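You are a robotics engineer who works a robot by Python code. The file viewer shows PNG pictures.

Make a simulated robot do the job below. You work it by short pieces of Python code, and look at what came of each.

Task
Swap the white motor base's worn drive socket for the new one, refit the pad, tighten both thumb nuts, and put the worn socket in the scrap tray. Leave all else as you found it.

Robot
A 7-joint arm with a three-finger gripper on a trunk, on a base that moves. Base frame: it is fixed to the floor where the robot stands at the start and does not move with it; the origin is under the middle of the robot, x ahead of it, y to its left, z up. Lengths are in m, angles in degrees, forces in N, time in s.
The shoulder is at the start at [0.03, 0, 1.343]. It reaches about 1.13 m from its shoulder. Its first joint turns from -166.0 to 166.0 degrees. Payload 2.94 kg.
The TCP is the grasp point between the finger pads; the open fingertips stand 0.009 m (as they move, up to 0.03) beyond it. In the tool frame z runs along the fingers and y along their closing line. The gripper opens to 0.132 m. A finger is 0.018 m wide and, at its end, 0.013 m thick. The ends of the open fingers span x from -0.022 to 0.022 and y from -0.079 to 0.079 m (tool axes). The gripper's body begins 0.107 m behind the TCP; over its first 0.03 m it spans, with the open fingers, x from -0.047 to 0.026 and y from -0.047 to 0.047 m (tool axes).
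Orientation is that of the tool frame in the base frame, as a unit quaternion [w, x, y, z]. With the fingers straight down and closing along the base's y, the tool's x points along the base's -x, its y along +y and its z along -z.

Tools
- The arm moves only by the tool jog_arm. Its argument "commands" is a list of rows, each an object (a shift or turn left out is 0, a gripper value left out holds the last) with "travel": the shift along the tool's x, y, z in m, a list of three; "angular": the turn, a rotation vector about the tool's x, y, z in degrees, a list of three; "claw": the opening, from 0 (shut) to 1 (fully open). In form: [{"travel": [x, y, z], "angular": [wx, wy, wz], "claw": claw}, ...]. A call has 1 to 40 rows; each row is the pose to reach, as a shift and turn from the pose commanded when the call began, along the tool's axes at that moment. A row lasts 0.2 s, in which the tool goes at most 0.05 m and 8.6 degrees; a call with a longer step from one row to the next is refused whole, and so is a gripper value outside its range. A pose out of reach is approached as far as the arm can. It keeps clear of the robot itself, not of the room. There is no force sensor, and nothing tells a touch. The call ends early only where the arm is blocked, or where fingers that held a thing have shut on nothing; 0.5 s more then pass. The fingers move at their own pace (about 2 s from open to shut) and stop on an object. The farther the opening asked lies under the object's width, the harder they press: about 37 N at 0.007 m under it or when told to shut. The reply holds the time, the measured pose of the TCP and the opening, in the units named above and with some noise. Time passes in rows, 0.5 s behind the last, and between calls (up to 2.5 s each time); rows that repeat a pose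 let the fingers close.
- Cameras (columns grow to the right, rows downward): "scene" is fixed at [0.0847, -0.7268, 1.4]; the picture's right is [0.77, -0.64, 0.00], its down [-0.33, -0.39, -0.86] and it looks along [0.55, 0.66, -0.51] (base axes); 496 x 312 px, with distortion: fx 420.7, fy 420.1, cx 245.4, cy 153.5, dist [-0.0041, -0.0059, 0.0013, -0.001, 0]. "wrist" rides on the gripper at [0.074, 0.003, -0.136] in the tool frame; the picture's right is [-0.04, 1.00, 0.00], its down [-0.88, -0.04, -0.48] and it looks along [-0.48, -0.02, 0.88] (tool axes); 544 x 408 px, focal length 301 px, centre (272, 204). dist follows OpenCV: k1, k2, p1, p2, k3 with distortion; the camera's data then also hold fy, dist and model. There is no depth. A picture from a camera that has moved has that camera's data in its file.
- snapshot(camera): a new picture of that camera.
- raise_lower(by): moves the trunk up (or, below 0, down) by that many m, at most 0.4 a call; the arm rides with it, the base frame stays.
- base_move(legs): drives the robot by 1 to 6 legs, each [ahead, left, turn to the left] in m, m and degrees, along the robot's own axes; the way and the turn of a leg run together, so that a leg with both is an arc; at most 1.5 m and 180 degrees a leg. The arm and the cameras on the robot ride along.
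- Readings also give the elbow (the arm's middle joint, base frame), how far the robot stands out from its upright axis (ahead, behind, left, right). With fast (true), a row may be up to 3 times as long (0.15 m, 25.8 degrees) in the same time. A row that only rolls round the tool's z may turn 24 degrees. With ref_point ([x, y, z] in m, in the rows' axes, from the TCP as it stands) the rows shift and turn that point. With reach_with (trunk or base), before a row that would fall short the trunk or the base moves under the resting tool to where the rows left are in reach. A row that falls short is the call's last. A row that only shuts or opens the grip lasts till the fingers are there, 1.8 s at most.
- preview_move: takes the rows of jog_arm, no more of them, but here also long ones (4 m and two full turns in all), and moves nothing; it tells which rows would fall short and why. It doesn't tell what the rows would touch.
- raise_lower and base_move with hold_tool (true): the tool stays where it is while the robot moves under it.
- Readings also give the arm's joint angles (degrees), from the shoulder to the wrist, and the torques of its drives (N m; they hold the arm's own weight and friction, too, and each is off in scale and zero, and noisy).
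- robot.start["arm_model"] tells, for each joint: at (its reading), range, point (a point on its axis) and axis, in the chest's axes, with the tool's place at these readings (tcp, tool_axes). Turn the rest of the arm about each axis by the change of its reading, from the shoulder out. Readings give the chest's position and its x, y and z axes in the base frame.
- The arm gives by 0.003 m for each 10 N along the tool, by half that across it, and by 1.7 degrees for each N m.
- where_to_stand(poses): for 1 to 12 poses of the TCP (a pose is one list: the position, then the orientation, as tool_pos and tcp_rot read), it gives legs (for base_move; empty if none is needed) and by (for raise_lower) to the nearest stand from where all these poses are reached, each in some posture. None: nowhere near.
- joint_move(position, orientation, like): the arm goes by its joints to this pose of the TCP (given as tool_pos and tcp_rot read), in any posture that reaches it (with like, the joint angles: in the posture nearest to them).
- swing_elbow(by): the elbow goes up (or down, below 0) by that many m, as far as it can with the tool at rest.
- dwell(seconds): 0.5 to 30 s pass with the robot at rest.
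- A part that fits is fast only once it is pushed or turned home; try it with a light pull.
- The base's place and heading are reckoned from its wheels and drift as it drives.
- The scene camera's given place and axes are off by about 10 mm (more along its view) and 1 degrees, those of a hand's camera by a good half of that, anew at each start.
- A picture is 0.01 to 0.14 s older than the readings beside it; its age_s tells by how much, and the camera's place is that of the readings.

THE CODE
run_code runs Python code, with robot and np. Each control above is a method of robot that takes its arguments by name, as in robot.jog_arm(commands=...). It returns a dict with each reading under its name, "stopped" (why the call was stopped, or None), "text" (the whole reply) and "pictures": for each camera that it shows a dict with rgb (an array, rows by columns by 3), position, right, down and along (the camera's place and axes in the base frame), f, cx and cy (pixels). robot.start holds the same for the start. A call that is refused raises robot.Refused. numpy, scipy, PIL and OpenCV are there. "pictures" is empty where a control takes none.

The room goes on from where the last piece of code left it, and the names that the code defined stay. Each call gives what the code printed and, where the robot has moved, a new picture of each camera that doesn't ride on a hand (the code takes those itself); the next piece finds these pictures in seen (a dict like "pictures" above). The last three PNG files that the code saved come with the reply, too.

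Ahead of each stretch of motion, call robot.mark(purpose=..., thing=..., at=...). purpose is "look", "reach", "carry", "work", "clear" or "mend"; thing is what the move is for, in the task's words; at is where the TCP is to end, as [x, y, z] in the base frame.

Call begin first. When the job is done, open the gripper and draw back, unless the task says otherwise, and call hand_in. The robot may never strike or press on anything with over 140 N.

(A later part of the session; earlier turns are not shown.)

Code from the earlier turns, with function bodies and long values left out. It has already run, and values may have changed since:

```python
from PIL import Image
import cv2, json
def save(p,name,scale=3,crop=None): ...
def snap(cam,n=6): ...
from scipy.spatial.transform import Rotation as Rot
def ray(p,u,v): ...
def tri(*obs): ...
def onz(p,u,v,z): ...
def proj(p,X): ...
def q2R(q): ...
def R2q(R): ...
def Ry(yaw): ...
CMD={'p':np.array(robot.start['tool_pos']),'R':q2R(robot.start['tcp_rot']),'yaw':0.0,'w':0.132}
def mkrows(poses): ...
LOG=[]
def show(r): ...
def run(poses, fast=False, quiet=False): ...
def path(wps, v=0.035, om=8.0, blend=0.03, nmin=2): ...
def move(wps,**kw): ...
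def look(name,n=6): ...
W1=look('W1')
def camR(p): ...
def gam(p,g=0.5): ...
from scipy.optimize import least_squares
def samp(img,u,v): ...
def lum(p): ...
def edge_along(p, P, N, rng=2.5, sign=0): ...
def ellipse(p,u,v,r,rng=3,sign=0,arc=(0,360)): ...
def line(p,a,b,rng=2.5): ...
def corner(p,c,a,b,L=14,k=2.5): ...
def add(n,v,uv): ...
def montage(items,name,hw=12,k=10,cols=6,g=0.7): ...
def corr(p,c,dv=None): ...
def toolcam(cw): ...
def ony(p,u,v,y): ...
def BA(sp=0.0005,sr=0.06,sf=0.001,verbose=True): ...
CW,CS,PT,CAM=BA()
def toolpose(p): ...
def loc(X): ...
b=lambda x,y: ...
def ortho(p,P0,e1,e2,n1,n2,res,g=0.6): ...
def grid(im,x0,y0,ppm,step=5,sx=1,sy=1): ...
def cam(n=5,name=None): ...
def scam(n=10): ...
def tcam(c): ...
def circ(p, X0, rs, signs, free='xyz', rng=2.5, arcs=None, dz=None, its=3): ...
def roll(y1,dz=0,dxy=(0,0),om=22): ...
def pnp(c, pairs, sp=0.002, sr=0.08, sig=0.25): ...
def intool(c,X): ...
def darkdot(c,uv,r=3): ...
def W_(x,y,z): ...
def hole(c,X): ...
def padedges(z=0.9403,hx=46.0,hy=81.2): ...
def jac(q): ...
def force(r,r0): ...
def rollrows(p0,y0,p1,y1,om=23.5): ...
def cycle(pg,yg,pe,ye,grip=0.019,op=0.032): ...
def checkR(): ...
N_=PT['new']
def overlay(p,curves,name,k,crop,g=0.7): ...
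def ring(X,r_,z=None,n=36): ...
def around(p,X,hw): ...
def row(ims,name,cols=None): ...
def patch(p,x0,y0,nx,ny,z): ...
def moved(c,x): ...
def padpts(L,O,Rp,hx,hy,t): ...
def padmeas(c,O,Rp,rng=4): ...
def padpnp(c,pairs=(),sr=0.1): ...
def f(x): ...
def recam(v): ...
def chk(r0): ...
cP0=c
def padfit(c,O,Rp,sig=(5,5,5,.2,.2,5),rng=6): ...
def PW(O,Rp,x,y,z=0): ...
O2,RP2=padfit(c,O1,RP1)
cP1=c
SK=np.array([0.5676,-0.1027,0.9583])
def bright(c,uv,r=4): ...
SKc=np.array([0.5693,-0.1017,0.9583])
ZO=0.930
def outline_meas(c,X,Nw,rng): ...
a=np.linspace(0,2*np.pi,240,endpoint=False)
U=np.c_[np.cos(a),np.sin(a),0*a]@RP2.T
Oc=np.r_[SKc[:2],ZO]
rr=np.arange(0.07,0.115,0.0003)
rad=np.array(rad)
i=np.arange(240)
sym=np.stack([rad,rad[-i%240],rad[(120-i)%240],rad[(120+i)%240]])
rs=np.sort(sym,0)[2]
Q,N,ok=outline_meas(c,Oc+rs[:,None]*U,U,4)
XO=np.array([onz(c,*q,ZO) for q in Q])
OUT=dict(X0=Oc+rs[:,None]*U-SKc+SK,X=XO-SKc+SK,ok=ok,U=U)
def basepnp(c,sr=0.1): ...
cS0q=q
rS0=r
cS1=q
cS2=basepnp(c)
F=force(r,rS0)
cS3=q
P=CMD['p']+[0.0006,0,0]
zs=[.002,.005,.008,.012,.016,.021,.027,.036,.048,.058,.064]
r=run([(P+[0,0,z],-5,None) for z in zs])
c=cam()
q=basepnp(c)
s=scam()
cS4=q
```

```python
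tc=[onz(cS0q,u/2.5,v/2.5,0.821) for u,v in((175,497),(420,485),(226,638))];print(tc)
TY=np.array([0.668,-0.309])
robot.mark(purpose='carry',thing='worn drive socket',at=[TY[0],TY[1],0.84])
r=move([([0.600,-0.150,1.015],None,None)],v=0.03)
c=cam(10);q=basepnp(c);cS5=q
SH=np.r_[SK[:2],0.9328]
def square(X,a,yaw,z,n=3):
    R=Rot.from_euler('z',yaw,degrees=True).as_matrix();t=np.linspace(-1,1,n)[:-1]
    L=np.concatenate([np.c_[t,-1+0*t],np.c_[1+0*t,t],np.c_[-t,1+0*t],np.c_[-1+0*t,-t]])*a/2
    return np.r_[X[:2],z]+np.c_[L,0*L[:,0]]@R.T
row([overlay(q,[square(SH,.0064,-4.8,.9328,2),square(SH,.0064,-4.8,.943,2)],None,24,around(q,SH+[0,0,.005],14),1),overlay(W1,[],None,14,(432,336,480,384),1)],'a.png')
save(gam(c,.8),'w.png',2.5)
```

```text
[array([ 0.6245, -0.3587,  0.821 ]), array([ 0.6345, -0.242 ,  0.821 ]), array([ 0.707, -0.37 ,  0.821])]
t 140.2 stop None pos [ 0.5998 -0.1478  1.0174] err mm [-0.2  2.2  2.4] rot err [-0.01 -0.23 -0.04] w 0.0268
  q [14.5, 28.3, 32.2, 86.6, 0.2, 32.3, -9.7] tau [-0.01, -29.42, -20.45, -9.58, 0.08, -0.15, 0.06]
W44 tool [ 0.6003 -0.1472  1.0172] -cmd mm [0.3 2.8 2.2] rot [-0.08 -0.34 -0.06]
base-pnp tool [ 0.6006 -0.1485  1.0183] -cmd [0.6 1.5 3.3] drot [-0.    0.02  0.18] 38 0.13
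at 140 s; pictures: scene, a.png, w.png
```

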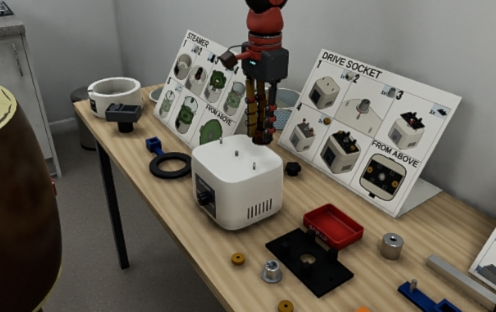

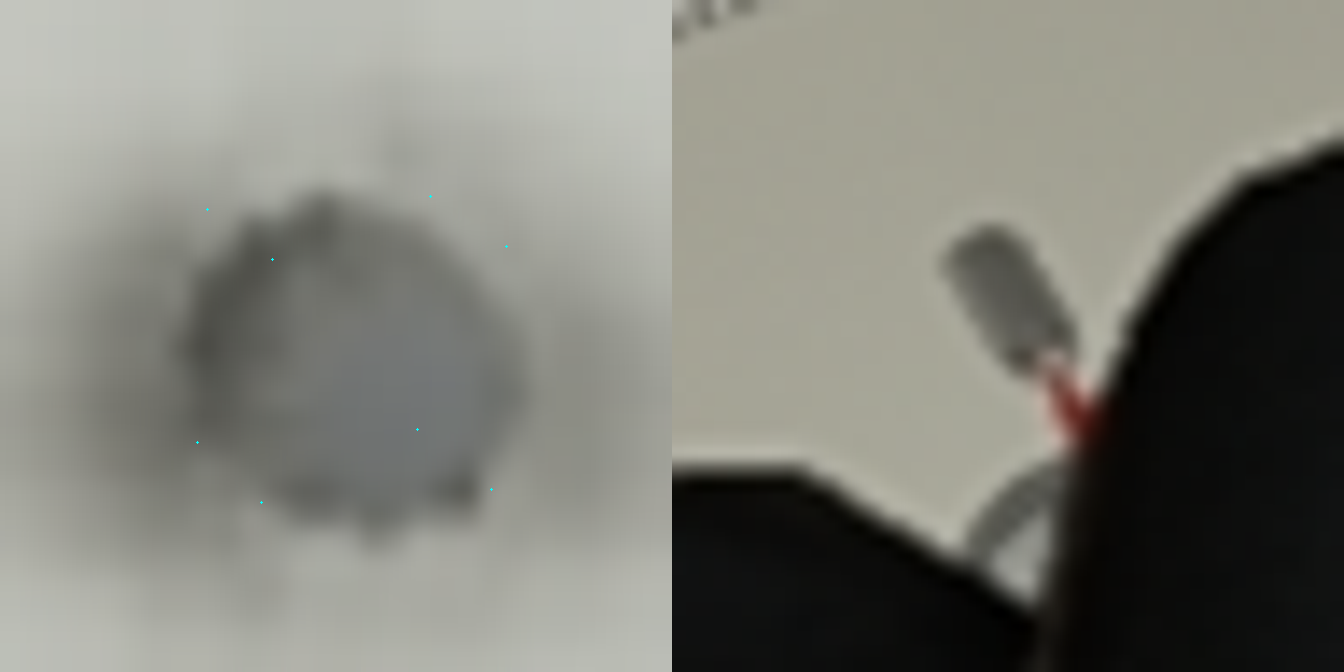

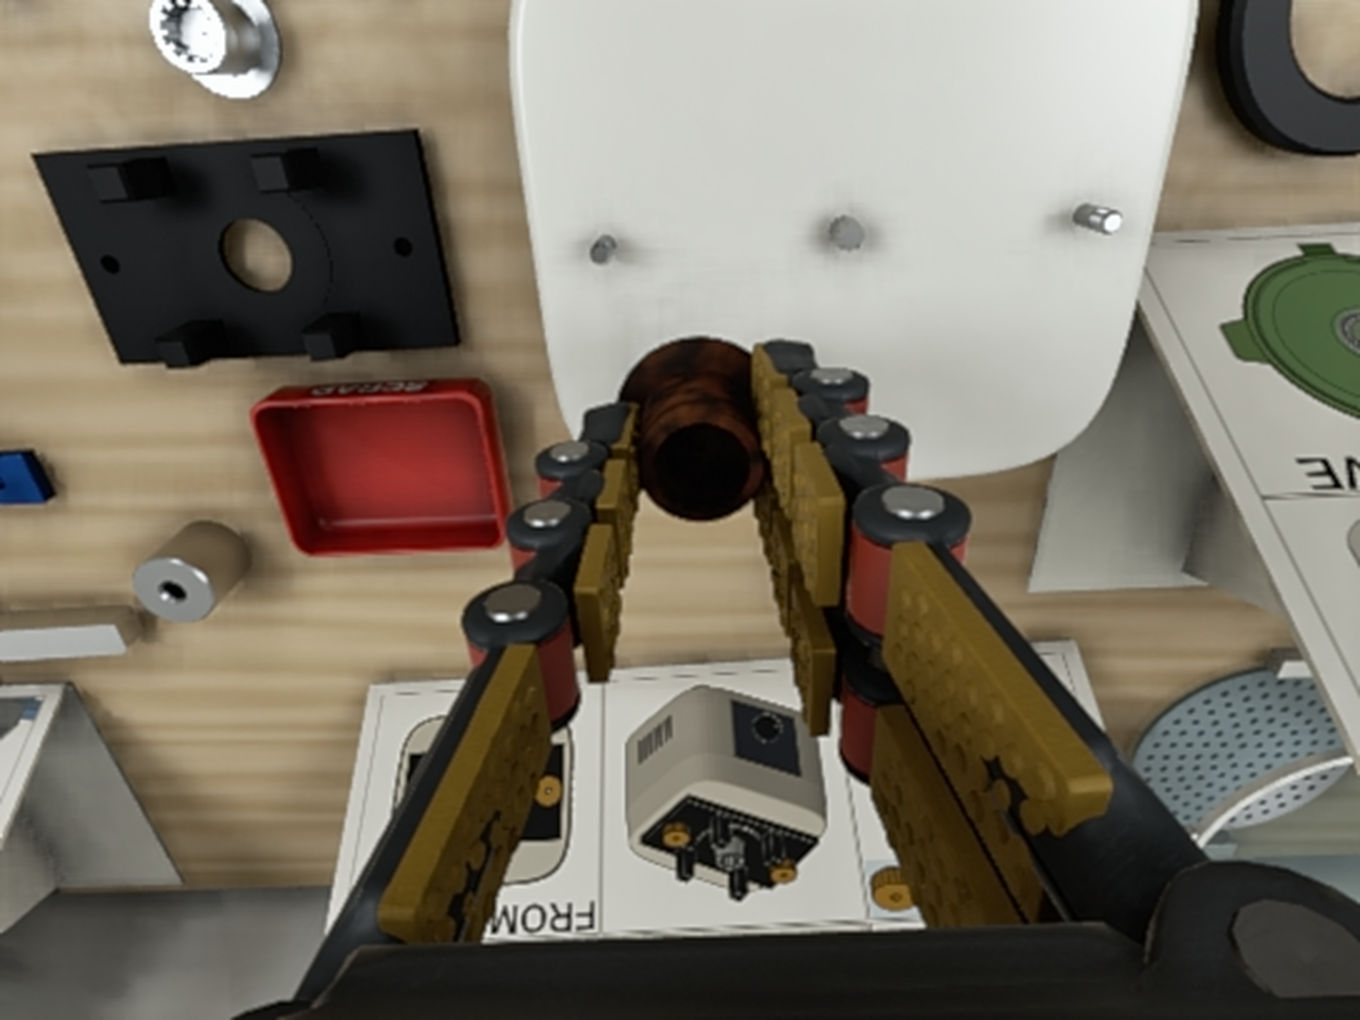

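```python
TY=np.array([0.671,-0.306])
Pth=path([([TY[0],TY[1],1.0],None,None),([TY[0],TY[1],0.845],None,None)],v=0.03,blend=0.045)
Pth+=[(np.r_[TY,0.840],-5,None),(np.r_[TY,0.8372],-5,None)]
r=run(Pth)
c=cam();s=scam()
save(gam(c,.7),'w.png',2);save(gam(s,.7),'s.png',8,(280,150,400,270))
```

```text
t 143.4 stop None pos [ 0.6718 -0.3055  0.8401] err mm [0.8 0.5 2.9] rot err [-0.   -0.11 -0.04] w 0.0268
  q [25.6, 61.8, 25.1, 56.3, 0.2, 36.3, -20.7] tau [-0.12, -36.72, -21.2, -10.28, -0.04, -0.25, 0.11]
W45 tool [ 0.6725 -0.3068  0.8408] -cmd mm [ 1.5 -0.8  3.6] rot [ 0.2  -0.24 -0.08]
at 143 s; pictures: scene, w.png, s.png
```

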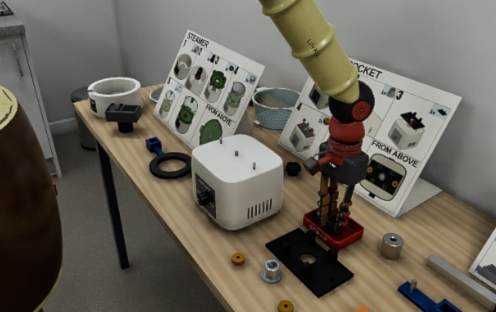

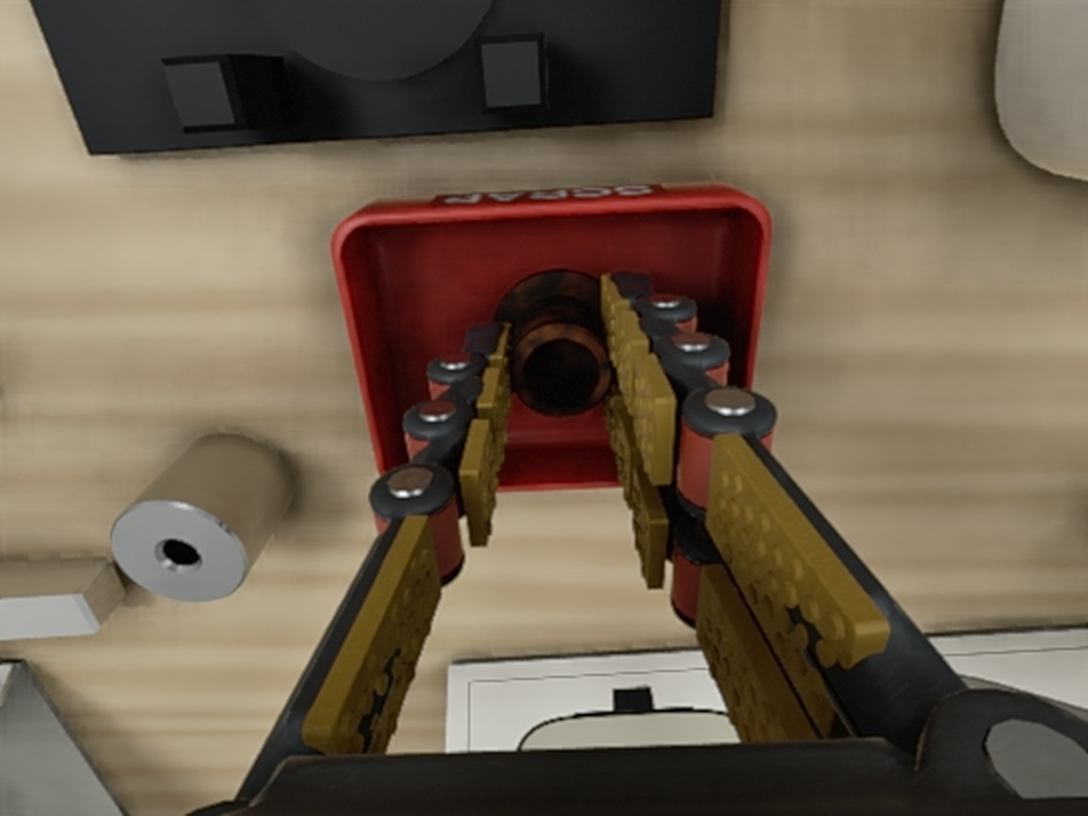

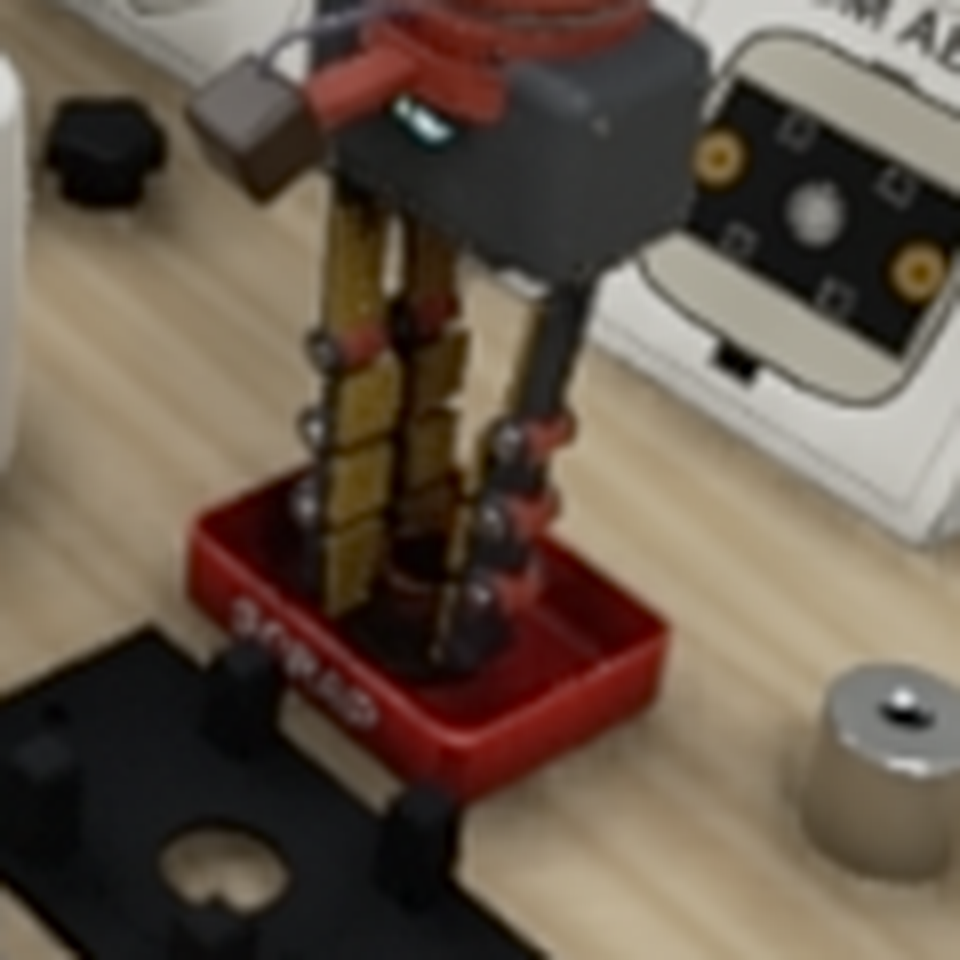

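```python
P=np.r_[TY,0.8362]
robot.mark(purpose='clear',thing='worn drive socket',at=P.tolist())
r=run([(P,-5,None),(P,-5,0.042)])
robot.mark(purpose='reach',thing='new drive socket',at=[N_[0],N_[1],0.8376])
NS=[N_[0]-0.0005,N_[1]+0.0008]
r=move([([TY[0],TY[1],0.91],None,None),(NS+[0.91],None,None),(NS+[0.864],None,None)],v=0.035,blend=0.035)
c=cam();s=scam();cN0=c
overlay(c,[ring(N_,.014),ring(N_,.021,0.800)],'a.png',10,around(c,N_-[0,0,.012],45),0.8)
save(gam(s,.7),'s.png',6,(215,140,385,312))
```

```text
t 144.6 stop None pos [ 0.6708 -0.3055  0.839 ] err mm [-0.2  0.5  2.8] rot err [-0.   -0.11 -0.04] w 0.0418
  q [25.6, 62.0, 25.1, 56.3, 0.3, 36.1, -20.8] tau [-0.52, -36.77, -22.05, -10.8, 0.16, 0.06, 0.07]
t 147.0 stop None pos [ 0.4818 -0.3171  0.8667] err mm [0.0725 1.4077 2.7   ] rot err [ 0.11 -0.12 -0.04] w 0.0418
  q [35.3, 40.1, 39.1, 81.9, 0.6, 18.5, -30.9] tau [0.01, -30.46, -18.35, -6.74, 0.06, -0.17, 0.13]
W46 tool [ 0.4817 -0.3186  0.8667] -cmd mm [-0.  -0.1  2.7] rot [ 0.09 -0.18 -0.  ]
at 147 s; pictures: scene, a.png, s.png
```

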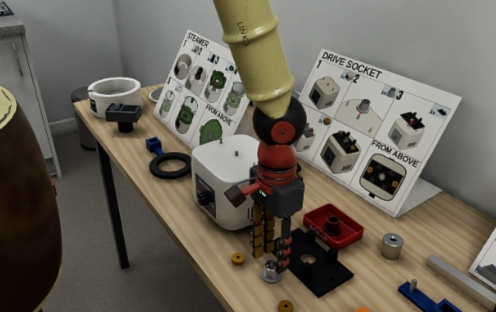

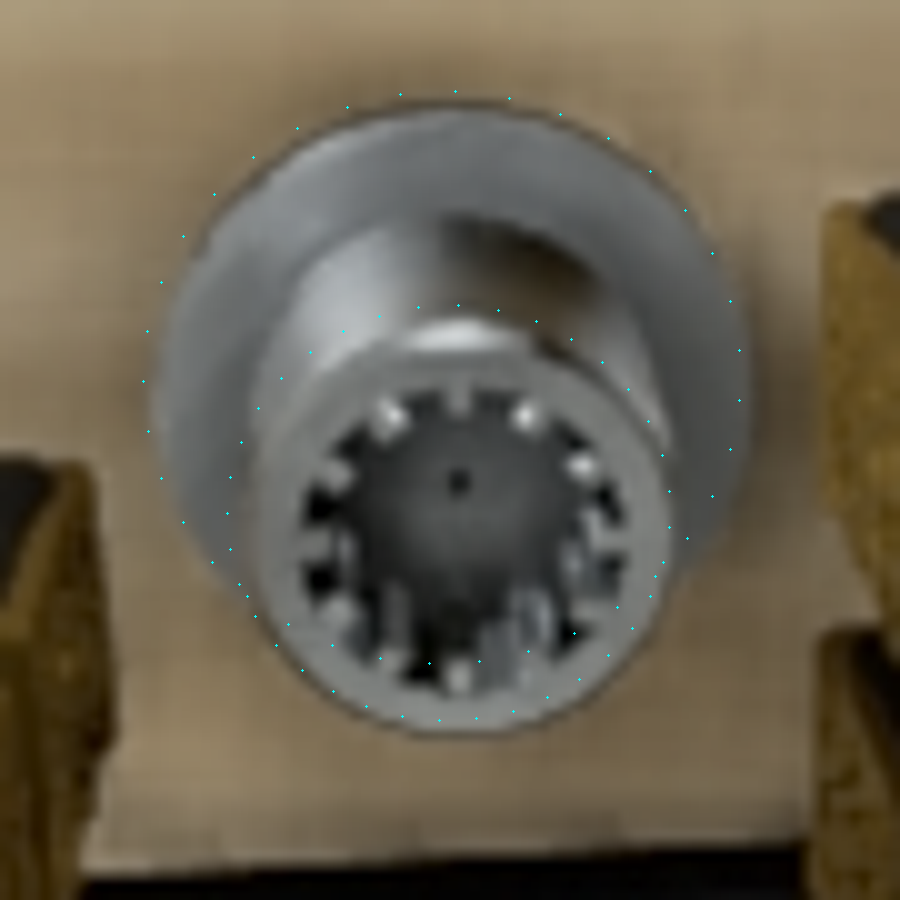

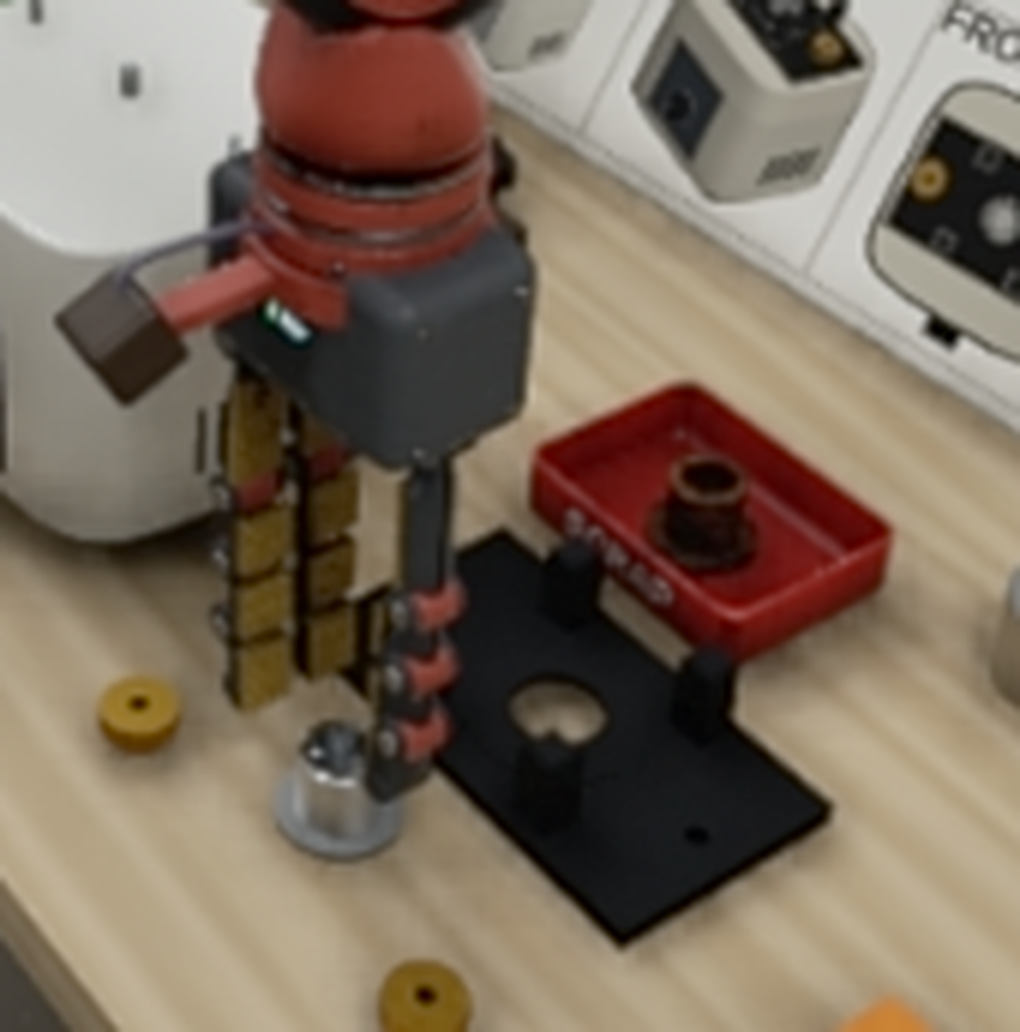

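```python
def teeth(p,X,r0=.0088,r1=.0102,n=12,arc=(0,360)):
    a=np.radians(np.arange(*arc,2.));Y=0
    for r_ in np.linspace(r0,r1,4):
        uv=proj(p,np.array(X)+r_*np.c_[np.cos(a),np.sin(a),0*a]);Y=Y+samp(lum(p),uv[:,0],uv[:,1])[:,0]/4
    z=((Y-Y.mean())*np.exp(1j*n*a)).mean();return round(np.degrees(np.angle(z))/n,1),round(abs(z),1)
Xn=onz(c,*darkdot(c,proj(c,PT['ndot']),4),N_[2]-0.0092);Xn[2]=N_[2];print(Xn,intool(c,Xn),teeth(c,Xn))
for p in(cP0,cP1):
    Xo=onz(p,*darkdot(p,proj(p,[SK[0],SK[1],.9494]),4),.9494);Xo[2]=.9575;print(teeth(p,Xo,.0092,.010),teeth(p,Xo,.0092,.010,arc=(-60,60)))
for n in (8,10,12,14,16): print(n,[teeth(cS5,[SK[0],SK[1],z],.0035,.0042,n) for z in(.9328,.943)])
d=Xn-c['t'];P=CMD['p']+[d[0]-0.0004,d[1]-0.0003,0];P[2]=0.8355
r=move([(P,None,0.037)],v=0.012);rN0=r
c=cam();cN1=c
uv=darkdot(c,proj(c,Xn-[0,0,.0092]),4);print(uv,intool(c,onz(c,*uv,N_[2]-0.0092)))
row([overlay(p,[],None,6,(225,120,340,225),.6) for p in(cS1,c)],'a.png')
```

```text
[ 0.4832 -0.3186  0.8246] [-1.4359  0.1065 42.1638] (np.float64(-6.5), np.float64(17.1))
(np.float64(-4.0), np.float64(0.7)) (np.float64(6.1), np.float64(0.2))
(np.float64(-4.3), np.float64(0.6)) (np.float64(8.6), np.float64(0.1))
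8 [(np.float64(18.6), np.float64(0.5)), (np.float64(7.1), np.float64(0.5))]
10 [(np.float64(9.2), np.float64(0.7)), (np.float64(13.3), np.float64(1.6))]
12 [(np.float64(-13.4), np.float64(0.9)), (np.float64(12.6), np.float64(0.6))]
14 [(np.float64(0.0), np.float64(0.1)), (np.float64(12.6), np.float64(0.5))]
16 [(np.float64(1.6), np.float64(0.2)), (np.float64(-6.2), np.float64(0.1))]
t 148.2 stop None pos [ 0.4831 -0.3182  0.8372] err mm [0.202  0.5587 1.7   ] rot err [-0.12 -0.22 -0.16] w 0.0367
  q [35.3, 43.7, 39.4, 79.2, 0.5, 17.1, -30.8] tau [-0.97, -30.1, -18.48, -6.69, -0.03, -0.08, 0.13]
W47 tool [ 0.4825 -0.3198  0.8373] -cmd mm [-0.4 -1.   1.8] rot [-0.05 -0.31 -0.07]
[282.0672 179.7641] [ 0.1926  1.3485 21.9465]
at 148 s; pictures: scene, a.png
```

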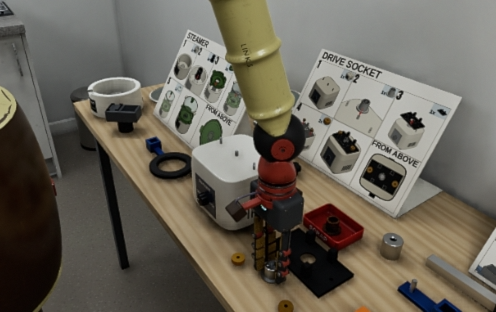

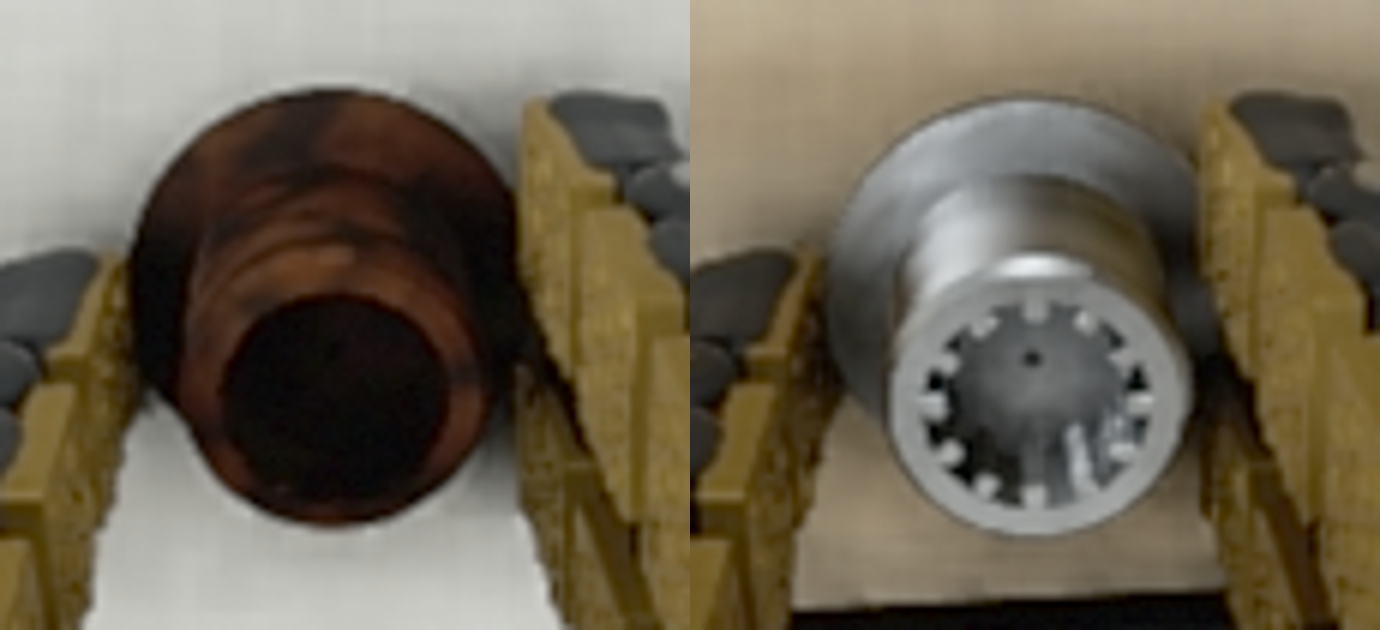

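```python
P=CMD['p']+[0,0.0008,0]
r=run([(P,-5,None),(P,-5,0.020),(P,-5,0.020)])
c=cam();print(darkdot(c,(281,179.7),4))
robot.mark(purpose='carry',thing='new drive socket',at=[SK[0],SK[1],0.971])
XS=[0.5682,-0.1017];YS=-3.2
if 0.024<r['gripper_width']<0.03:
    r=move([([P[0],P[1],1.03],None,None),(XS+[1.03],YS,None),(XS+[0.987],YS,None)],v=0.03,blend=0.035)
    rN1=r
    c=cam(8);q=basepnp(c);s=scam();cN2=q
    print(darkdot(c,(281,179.7),4))
    save(gam(c,.8),'w.png',3,(100,0,460,300));save(gam(s,.8),'s.png',14,(205,115,275,185))
```

```text
t 149.7 stop None pos [ 0.4827 -0.3182  0.8388] err mm [-0.198  -0.2413  3.3   ] rot err [-0.   -0.11 -0.16] w 0.0265
  q [35.2, 43.8, 39.3, 79.2, 0.6, 17.3, -30.7] tau [-0.15, -29.41, -18.17, -6.68, 0.13, -0.28, 0.01]
W48 tool [ 0.4843 -0.3166  0.8376] -cmd mm [1.4 1.4 2.1] rot [ 0.08 -0.24 -0.09]
[280.3 179.4]
t 153.6 stop None pos [ 0.5684 -0.0999  0.9884] err mm [0.2 1.8 1.4] rot err [-0.35 -0.22  0.11] w 0.0265
  q [10.5, 26.0, 36.9, 90.2, -0.4, 26.3, -7.1] tau [-0.79, -27.83, -19.84, -8.41, 0.01, -0.01, 0.15]
W49 tool [ 0.5694 -0.1011  0.9881] -cmd mm [1.2 0.6 1.1] rot [-0.23 -0.31  0.07]
base-pnp tool [ 0.5682 -0.1021  0.9885] -cmd [-0.  -0.4  1.5] drot [-0.01 -0.2  -0.08] 104 0.21
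[280.2 179.6]
at 154 s; pictures: scene, w.png, s.png
```

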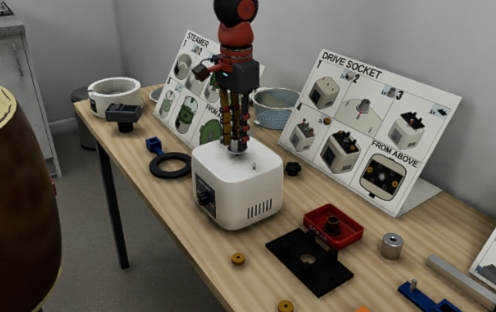

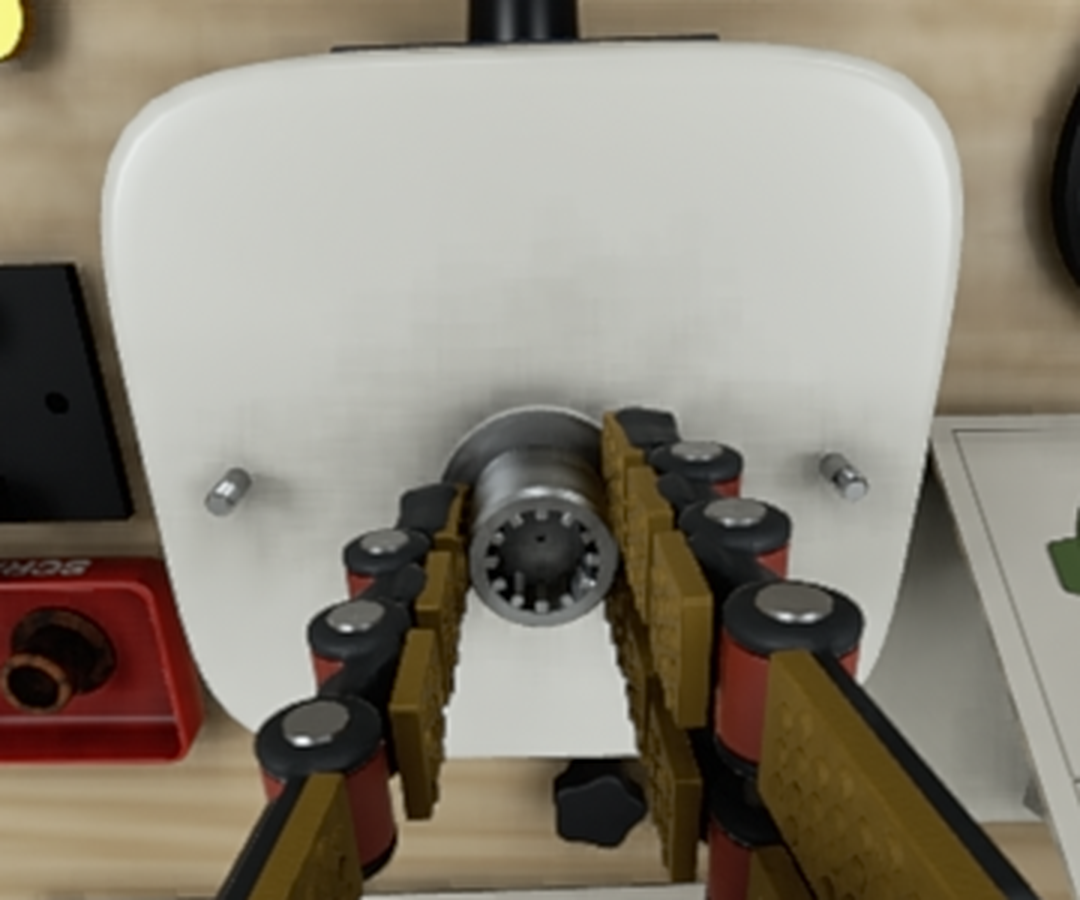

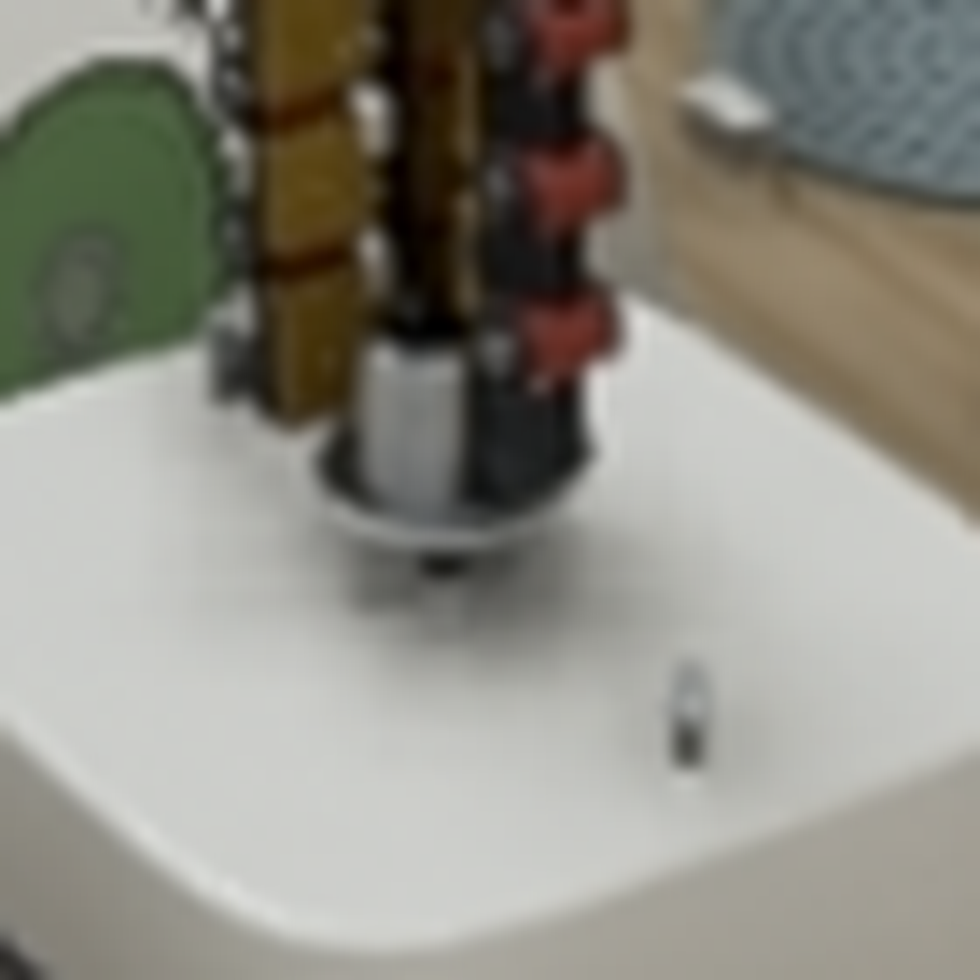

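```python
EY=np.array([np.sin(np.radians(4.8)),np.cos(np.radians(4.8)),0])
STR=np.r_[SK[:2],0.940]-0.06635*EY;STL=np.r_[SK[:2],0.940]+0.06635*EY
def opatch(p,X,h=0.007,res=1e-4):
    t=np.arange(-h,h+1e-9,res);A,B=np.meshgrid(t,t,indexing='ij');uv=proj(p,X+np.stack([A,B,0*A],-1))
    Y=samp(lum(p),uv[...,0],uv[...,1])[...,0];return (Y/np.percentile(Y,70)).clip(0,1).astype(np.float32)
def studoff(p,ref,X):
    m=cv2.matchTemplate(opatch(p,X,.010),opatch(ref,X,.007),cv2.TM_CCOEFF_NORMED);k=np.unravel_index(m.argmax(),m.shape);return (np.array(k)-30)*.1,round(float(m.max()),2)
for p in(cS3,cS0q,cS4,cN2): print([studoff(p,cS2,X) for X in(STR,STL)])
bot=np.array([0,0.0003,0.039])
for p in(cS2,cS3,cN2): print(p['t']+p['Rt']@bot)
row([overlay(p,[ring(X,.003,0.9328,n=12),ring(X,.0023,0.947,n=12)],None,14,around(p,X,16),1) for p in (cS2,cN2) for X in(STR,STL)],'a.png',2)
```

```text
[(array([ 0.2, -0.1]), 0.98), (array([0.3, 0. ]), 0.96)]
[(array([ 0.5, -0.1]), 0.91), (array([0.6, 0.7]), 0.75)]
[(array([0.7, 0.1]), 0.82), (array([1.4, 0.7]), 0.76)]
[(array([ 0.1, -0.1]), 0.94), (array([-0.1,  0. ]), 0.94)]
[ 0.5679 -0.1028  0.9322]
[ 0.568  -0.1028  0.9342]
[ 0.5685 -0.102   0.9495]
at 154 s; pictures: a.png
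```

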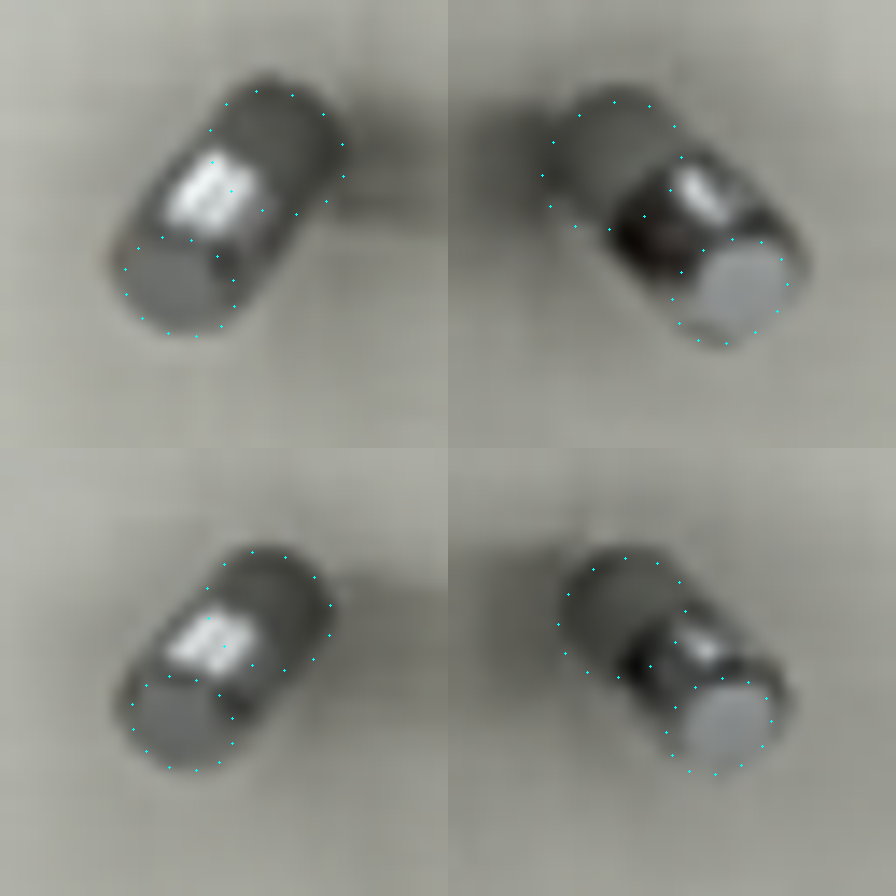

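```python
REF=cS2['t']+cS2['Rt']@bot
def sockchk():
    c=cam(6);q=basepnp(c);print('socket bottom - home',((q['t']+q['Rt']@bot-REF)*1000).round(2),'studs',[studoff(q,cS2,X) for X in(STR,STL)],'dot',darkdot(c,(280.2,179.6),4),'F',force(LOG[-1],rN1));return q
r=move([(CMD['p']+[-0.0007,-0.0009,-0.004],None,None)],v=0.003)
q=sockchk()
```

```text
t 154.6 stop None pos [ 0.5676 -0.1001  0.9846] err mm [0.1 2.5 1.6] rot err [-0.23 -0.11  0.11] w 0.0265
  q [10.7, 26.2, 37.0, 90.1, -0.3, 26.1, -7.2] tau [-0.69, -28.56, -19.81, -8.36, -0.02, -0.16, 0.17]
W50 tool [ 0.5681 -0.1024  0.9853] -cmd mm [0.6 0.2 2.3] rot [-0.34 -0.2   0.06]
base-pnp tool [ 0.5671 -0.1027  0.9851] -cmd [-0.4 -0.1  2.1] drot [ 0.   -0.09 -0.07] 101 0.22
socket bottom - home [-0.64  0.22 13.9 ] studs [(array([0.3, 0. ]), 0.94), (array([0.1, 0.1]), 0.95)] dot [280.2 179.3] F [-0.3  0.3  0.3]
at 155 s; pictures: scene
```

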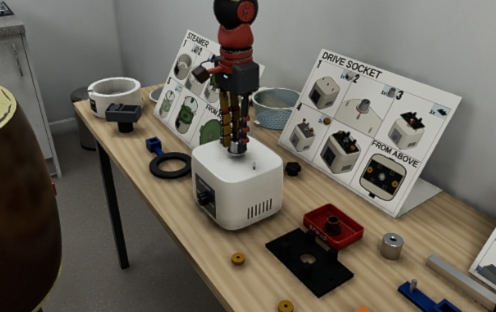

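```python
robot.mark(purpose='work',thing='new drive socket',at=[SK[0],SK[1],0.971])
P=CMD['p']+[0.0005,-0.0001,0]
r=run([(P+[0,0,-z],YS,None) for z in(.001,.003,.005,.0065)])
q=sockchk()
```

```text
t 155.5 stop None pos [ 0.567  -0.1003  0.9801] err mm [-1.   2.4  3.6] rot err [-0.34  0.01 -0.01] w 0.0265
  q [10.6, 26.9, 37.0, 89.7, -0.5, 26.0, -7.1] tau [-1.4, -26.26, -19.71, -9.32, -0.01, -0.49, 0.15]
W51 tool [ 0.5688 -0.1018  0.9804] -cmd mm [0.8 0.9 3.9] rot [-0.26 -0.03  0.07]
base-pnp tool [ 0.5669 -0.1028  0.9805] -cmd [-1.1 -0.1  4. ] drot [-0.   -0.19 -0.1 ] 99 0.24
socket bottom - home [-0.85  0.17  9.34] studs [(array([0.2, 0. ]), 0.95), (array([0., 0.]), 0.95)] dot [280.2 179.3] F [-2.  -0.3  2.8]
at 156 s; pictures: scene
```

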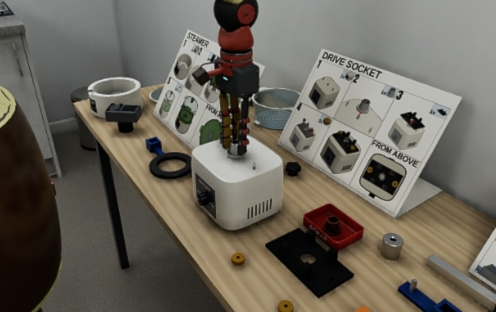

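```python
P=CMD['p']+[0.0008,-0.0001,0]
r=run([(P+[0,0,-z],YS,None) for z in(0,.001,.0025)])
q=sockchk()
```

```text
t 156.3 stop None pos [ 0.5674 -0.1012  0.9782] err mm [-1.4  1.6  4.2] rot err [-0.23  0.01 -0.01] w 0.0265
  q [10.7, 27.2, 37.1, 89.5, -0.3, 25.9, -7.4] tau [0.29, -24.67, -18.22, -8.89, 0.0, -0.87, 0.07]
W52 tool [ 0.5681 -0.1012  0.9779] -cmd mm [-0.7  1.6  3.9] rot [-0.15 -0.13  0.08]
base-pnp tool [ 0.5669 -0.1029  0.9784] -cmd [-1.9 -0.1  4.4] drot [-0.01 -0.09 -0.04] 101 0.19
socket bottom - home [-0.88  0.1   7.22] studs [(array([0.2, 0. ]), 0.96), (array([-0.1,  0. ]), 0.97)] dot [280.3 179.3] F [-2.8  1.8  7.6]
at 156 s; pictures: scene
```

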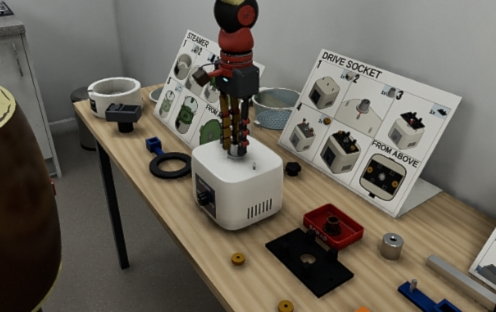

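```python
P=CMD['p']+[-0.0007,0,0]
r=run([(P+[0,0,-z],YS,None) for z in(.002,.0045,.007,.009,.0105,.0115)])
q=sockchk();cN3=q;s=scam()
row([overlay(p,[],None,3,(150,60,410,260),.8) for p in(cS2,q)],'a.png');save(gam(s,.8),'s.png',14,(205,115,275,185))
```

```text
t 157.7 stop None pos [ 0.5677 -0.1009  0.9728] err mm [-0.4  1.9 10.3] rot err [-0.23  0.01 -0.01] w 0.0265
  q [10.7, 28.2, 37.2, 88.7, -0.2, 25.7, -7.4] tau [-0.32, -19.92, -15.3, -8.16, 0.08, -1.9, 0.05]
W53 tool [ 0.5688 -0.1015  0.9728] -cmd mm [ 0.7  1.3 10.3] rot [-0.12 -0.09 -0.02]
base-pnp tool [ 0.5668 -0.1029  0.9724] -cmd [-1.3 -0.1  9.9] drot [-0.01 -0.2   0.01] 98 0.25
socket bottom - home [-0.92  0.12  1.26] studs [(array([0., 0.]), 0.96), (array([0. , 0.1]), 0.96)] dot [280.2 179.3] F [-6.3  1.6 19.3]
at 158 s; pictures: scene, a.png, s.png
```

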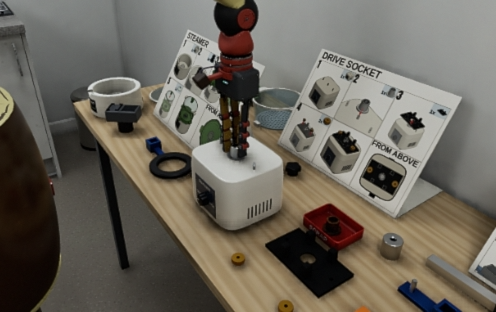

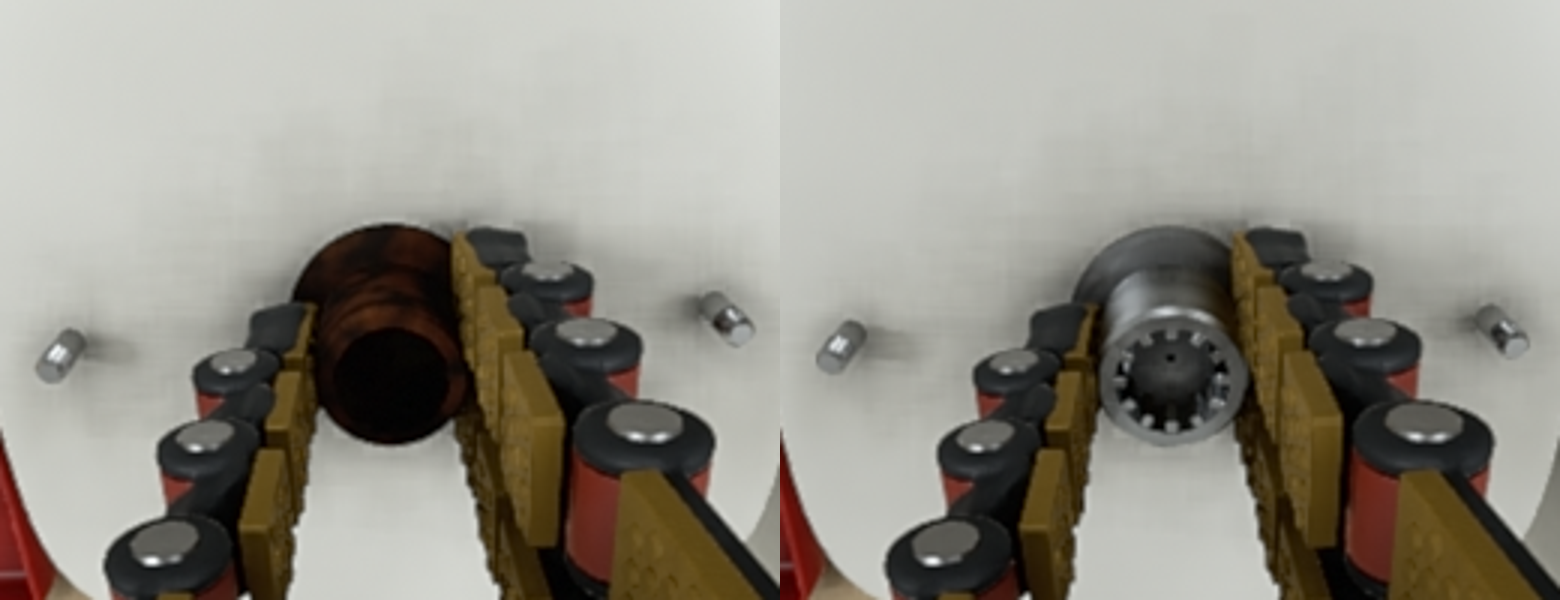

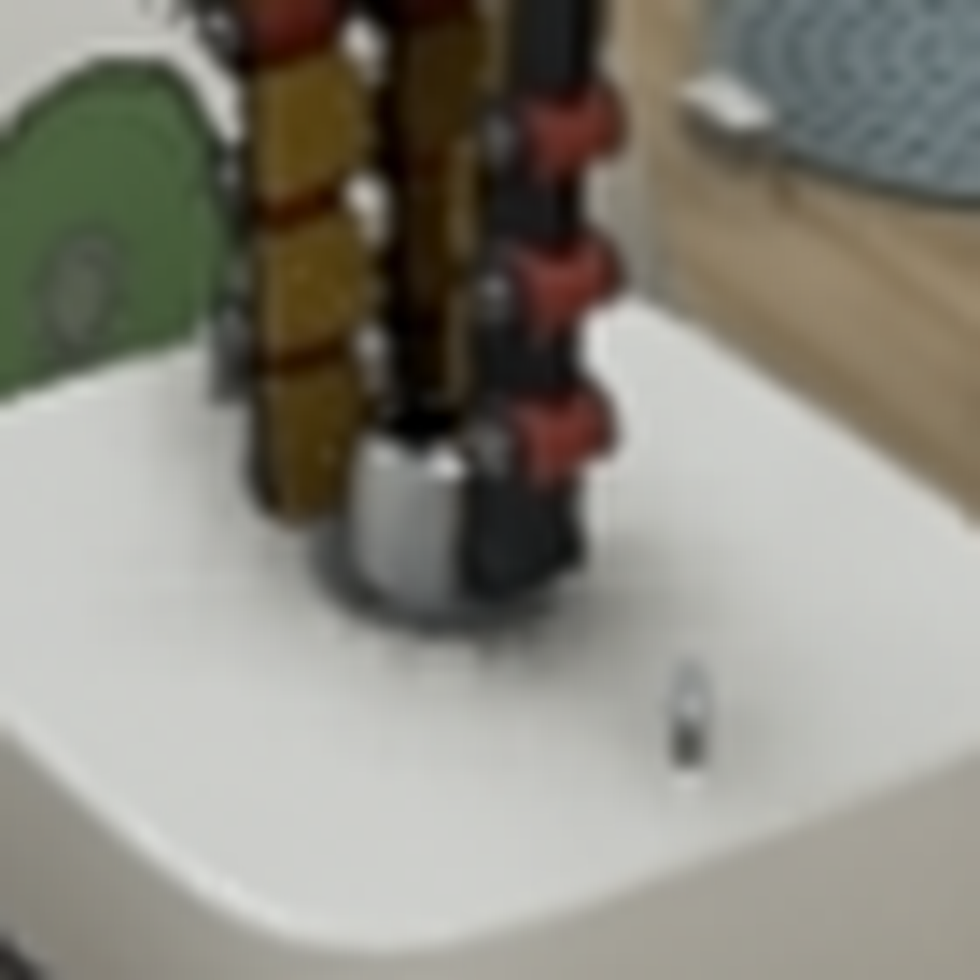

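```python
P=CMD['p']+[-0.0004,0,0]
r=run([(P+[0,0,-z],YS,None) for z in(.002,.004)])
q=sockchk();cN4=q
```

```text
t 158.5 stop None pos [ 0.5679 -0.1004  0.9687] err mm [ 0.2  2.4 10.2] rot err [-0.34  0.12  0.11] w 0.0265
  q [10.6, 28.7, 37.2, 88.4, -0.6, 25.7, -7.0] tau [-0.97, -18.31, -13.53, -6.91, 0.27, -1.87, 0.11]
W54 tool [ 0.5691 -0.101   0.9699] -cmd mm [ 1.4  1.8 11.4] rot [-0.14  0.13  0.05]
base-pnp tool [ 0.567  -0.103   0.9694] -cmd [-0.7 -0.2 10.9] drot [-0.02 -0.31 -0.08] 98 0.29
socket bottom - home [-0.81 -0.02 -1.78] studs [(array([-0.2, -0.1]), 0.97), (array([0.1, 0.1]), 0.97)] dot [280.3 181.2] F [-6.2  0.2 23. ]
at 158 s; pictures: scene
```

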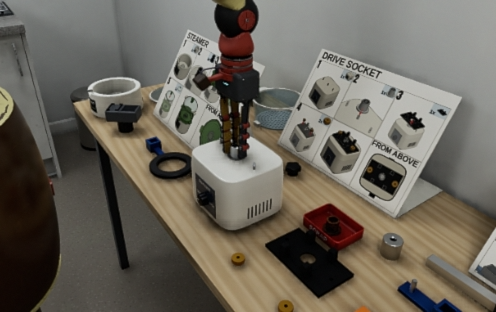

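```python
for nm,p in(('worn hover',cS0q),('worn open',cS1),('worn grip',cS2),('worn +2',cS3),('new 20N',cN3),('new 25N',cN4)):
    a_=circ(p,SK,[.01405],[1],'xy',arcs=[(-50,45)],rng=3);b_=circ(p,[SK[0],SK[1],.9335],[.0211],[1],'xy',arcs=[(150,250)],rng=3)
    print(nm,((a_[0]-SK)*1000).round(2)[:2],((b_[0]-SK)*1000).round(2)[:2])
for p in(cN3,cN4): print((onz(p,*darkdot(p,(280.2,180),4),.9494)-SK)*1000)
def oim(p,X,h,res,g): 
    n=int(2*h/res);return Image.fromarray(ortho(p,np.array(X)+[-h,-h,0],[0,1,0],[1,0,0],n,n,res,g))
row([grid(np.array(oim(p,[SK[0],SK[1],z],.025,1e-4,g)),-25,-25,10) for z in(.9335,.9583) for p,g in((cS2,.45),(cN3,.9),(cN4,.9))],'a.png',3)
```

```text
worn hover [0.06 0.01] [-0.21  0.25]
worn open [-0.46  0.08] [-0.86  0.35]
worn grip [-0.27 -0.09] [-0.67  0.29]
worn +2 [ 0.91 -0.18] [-0.09  0.12]
new 20N [-0.21  0.34] [-0.89  0.39]
new 25N [-0.34  0.09] [-0.95  0.25]
[-0.7449  0.0487 -8.9   ]
[-0.759  -0.0724 -8.9   ]
at 158 s; pictures: a.png
```

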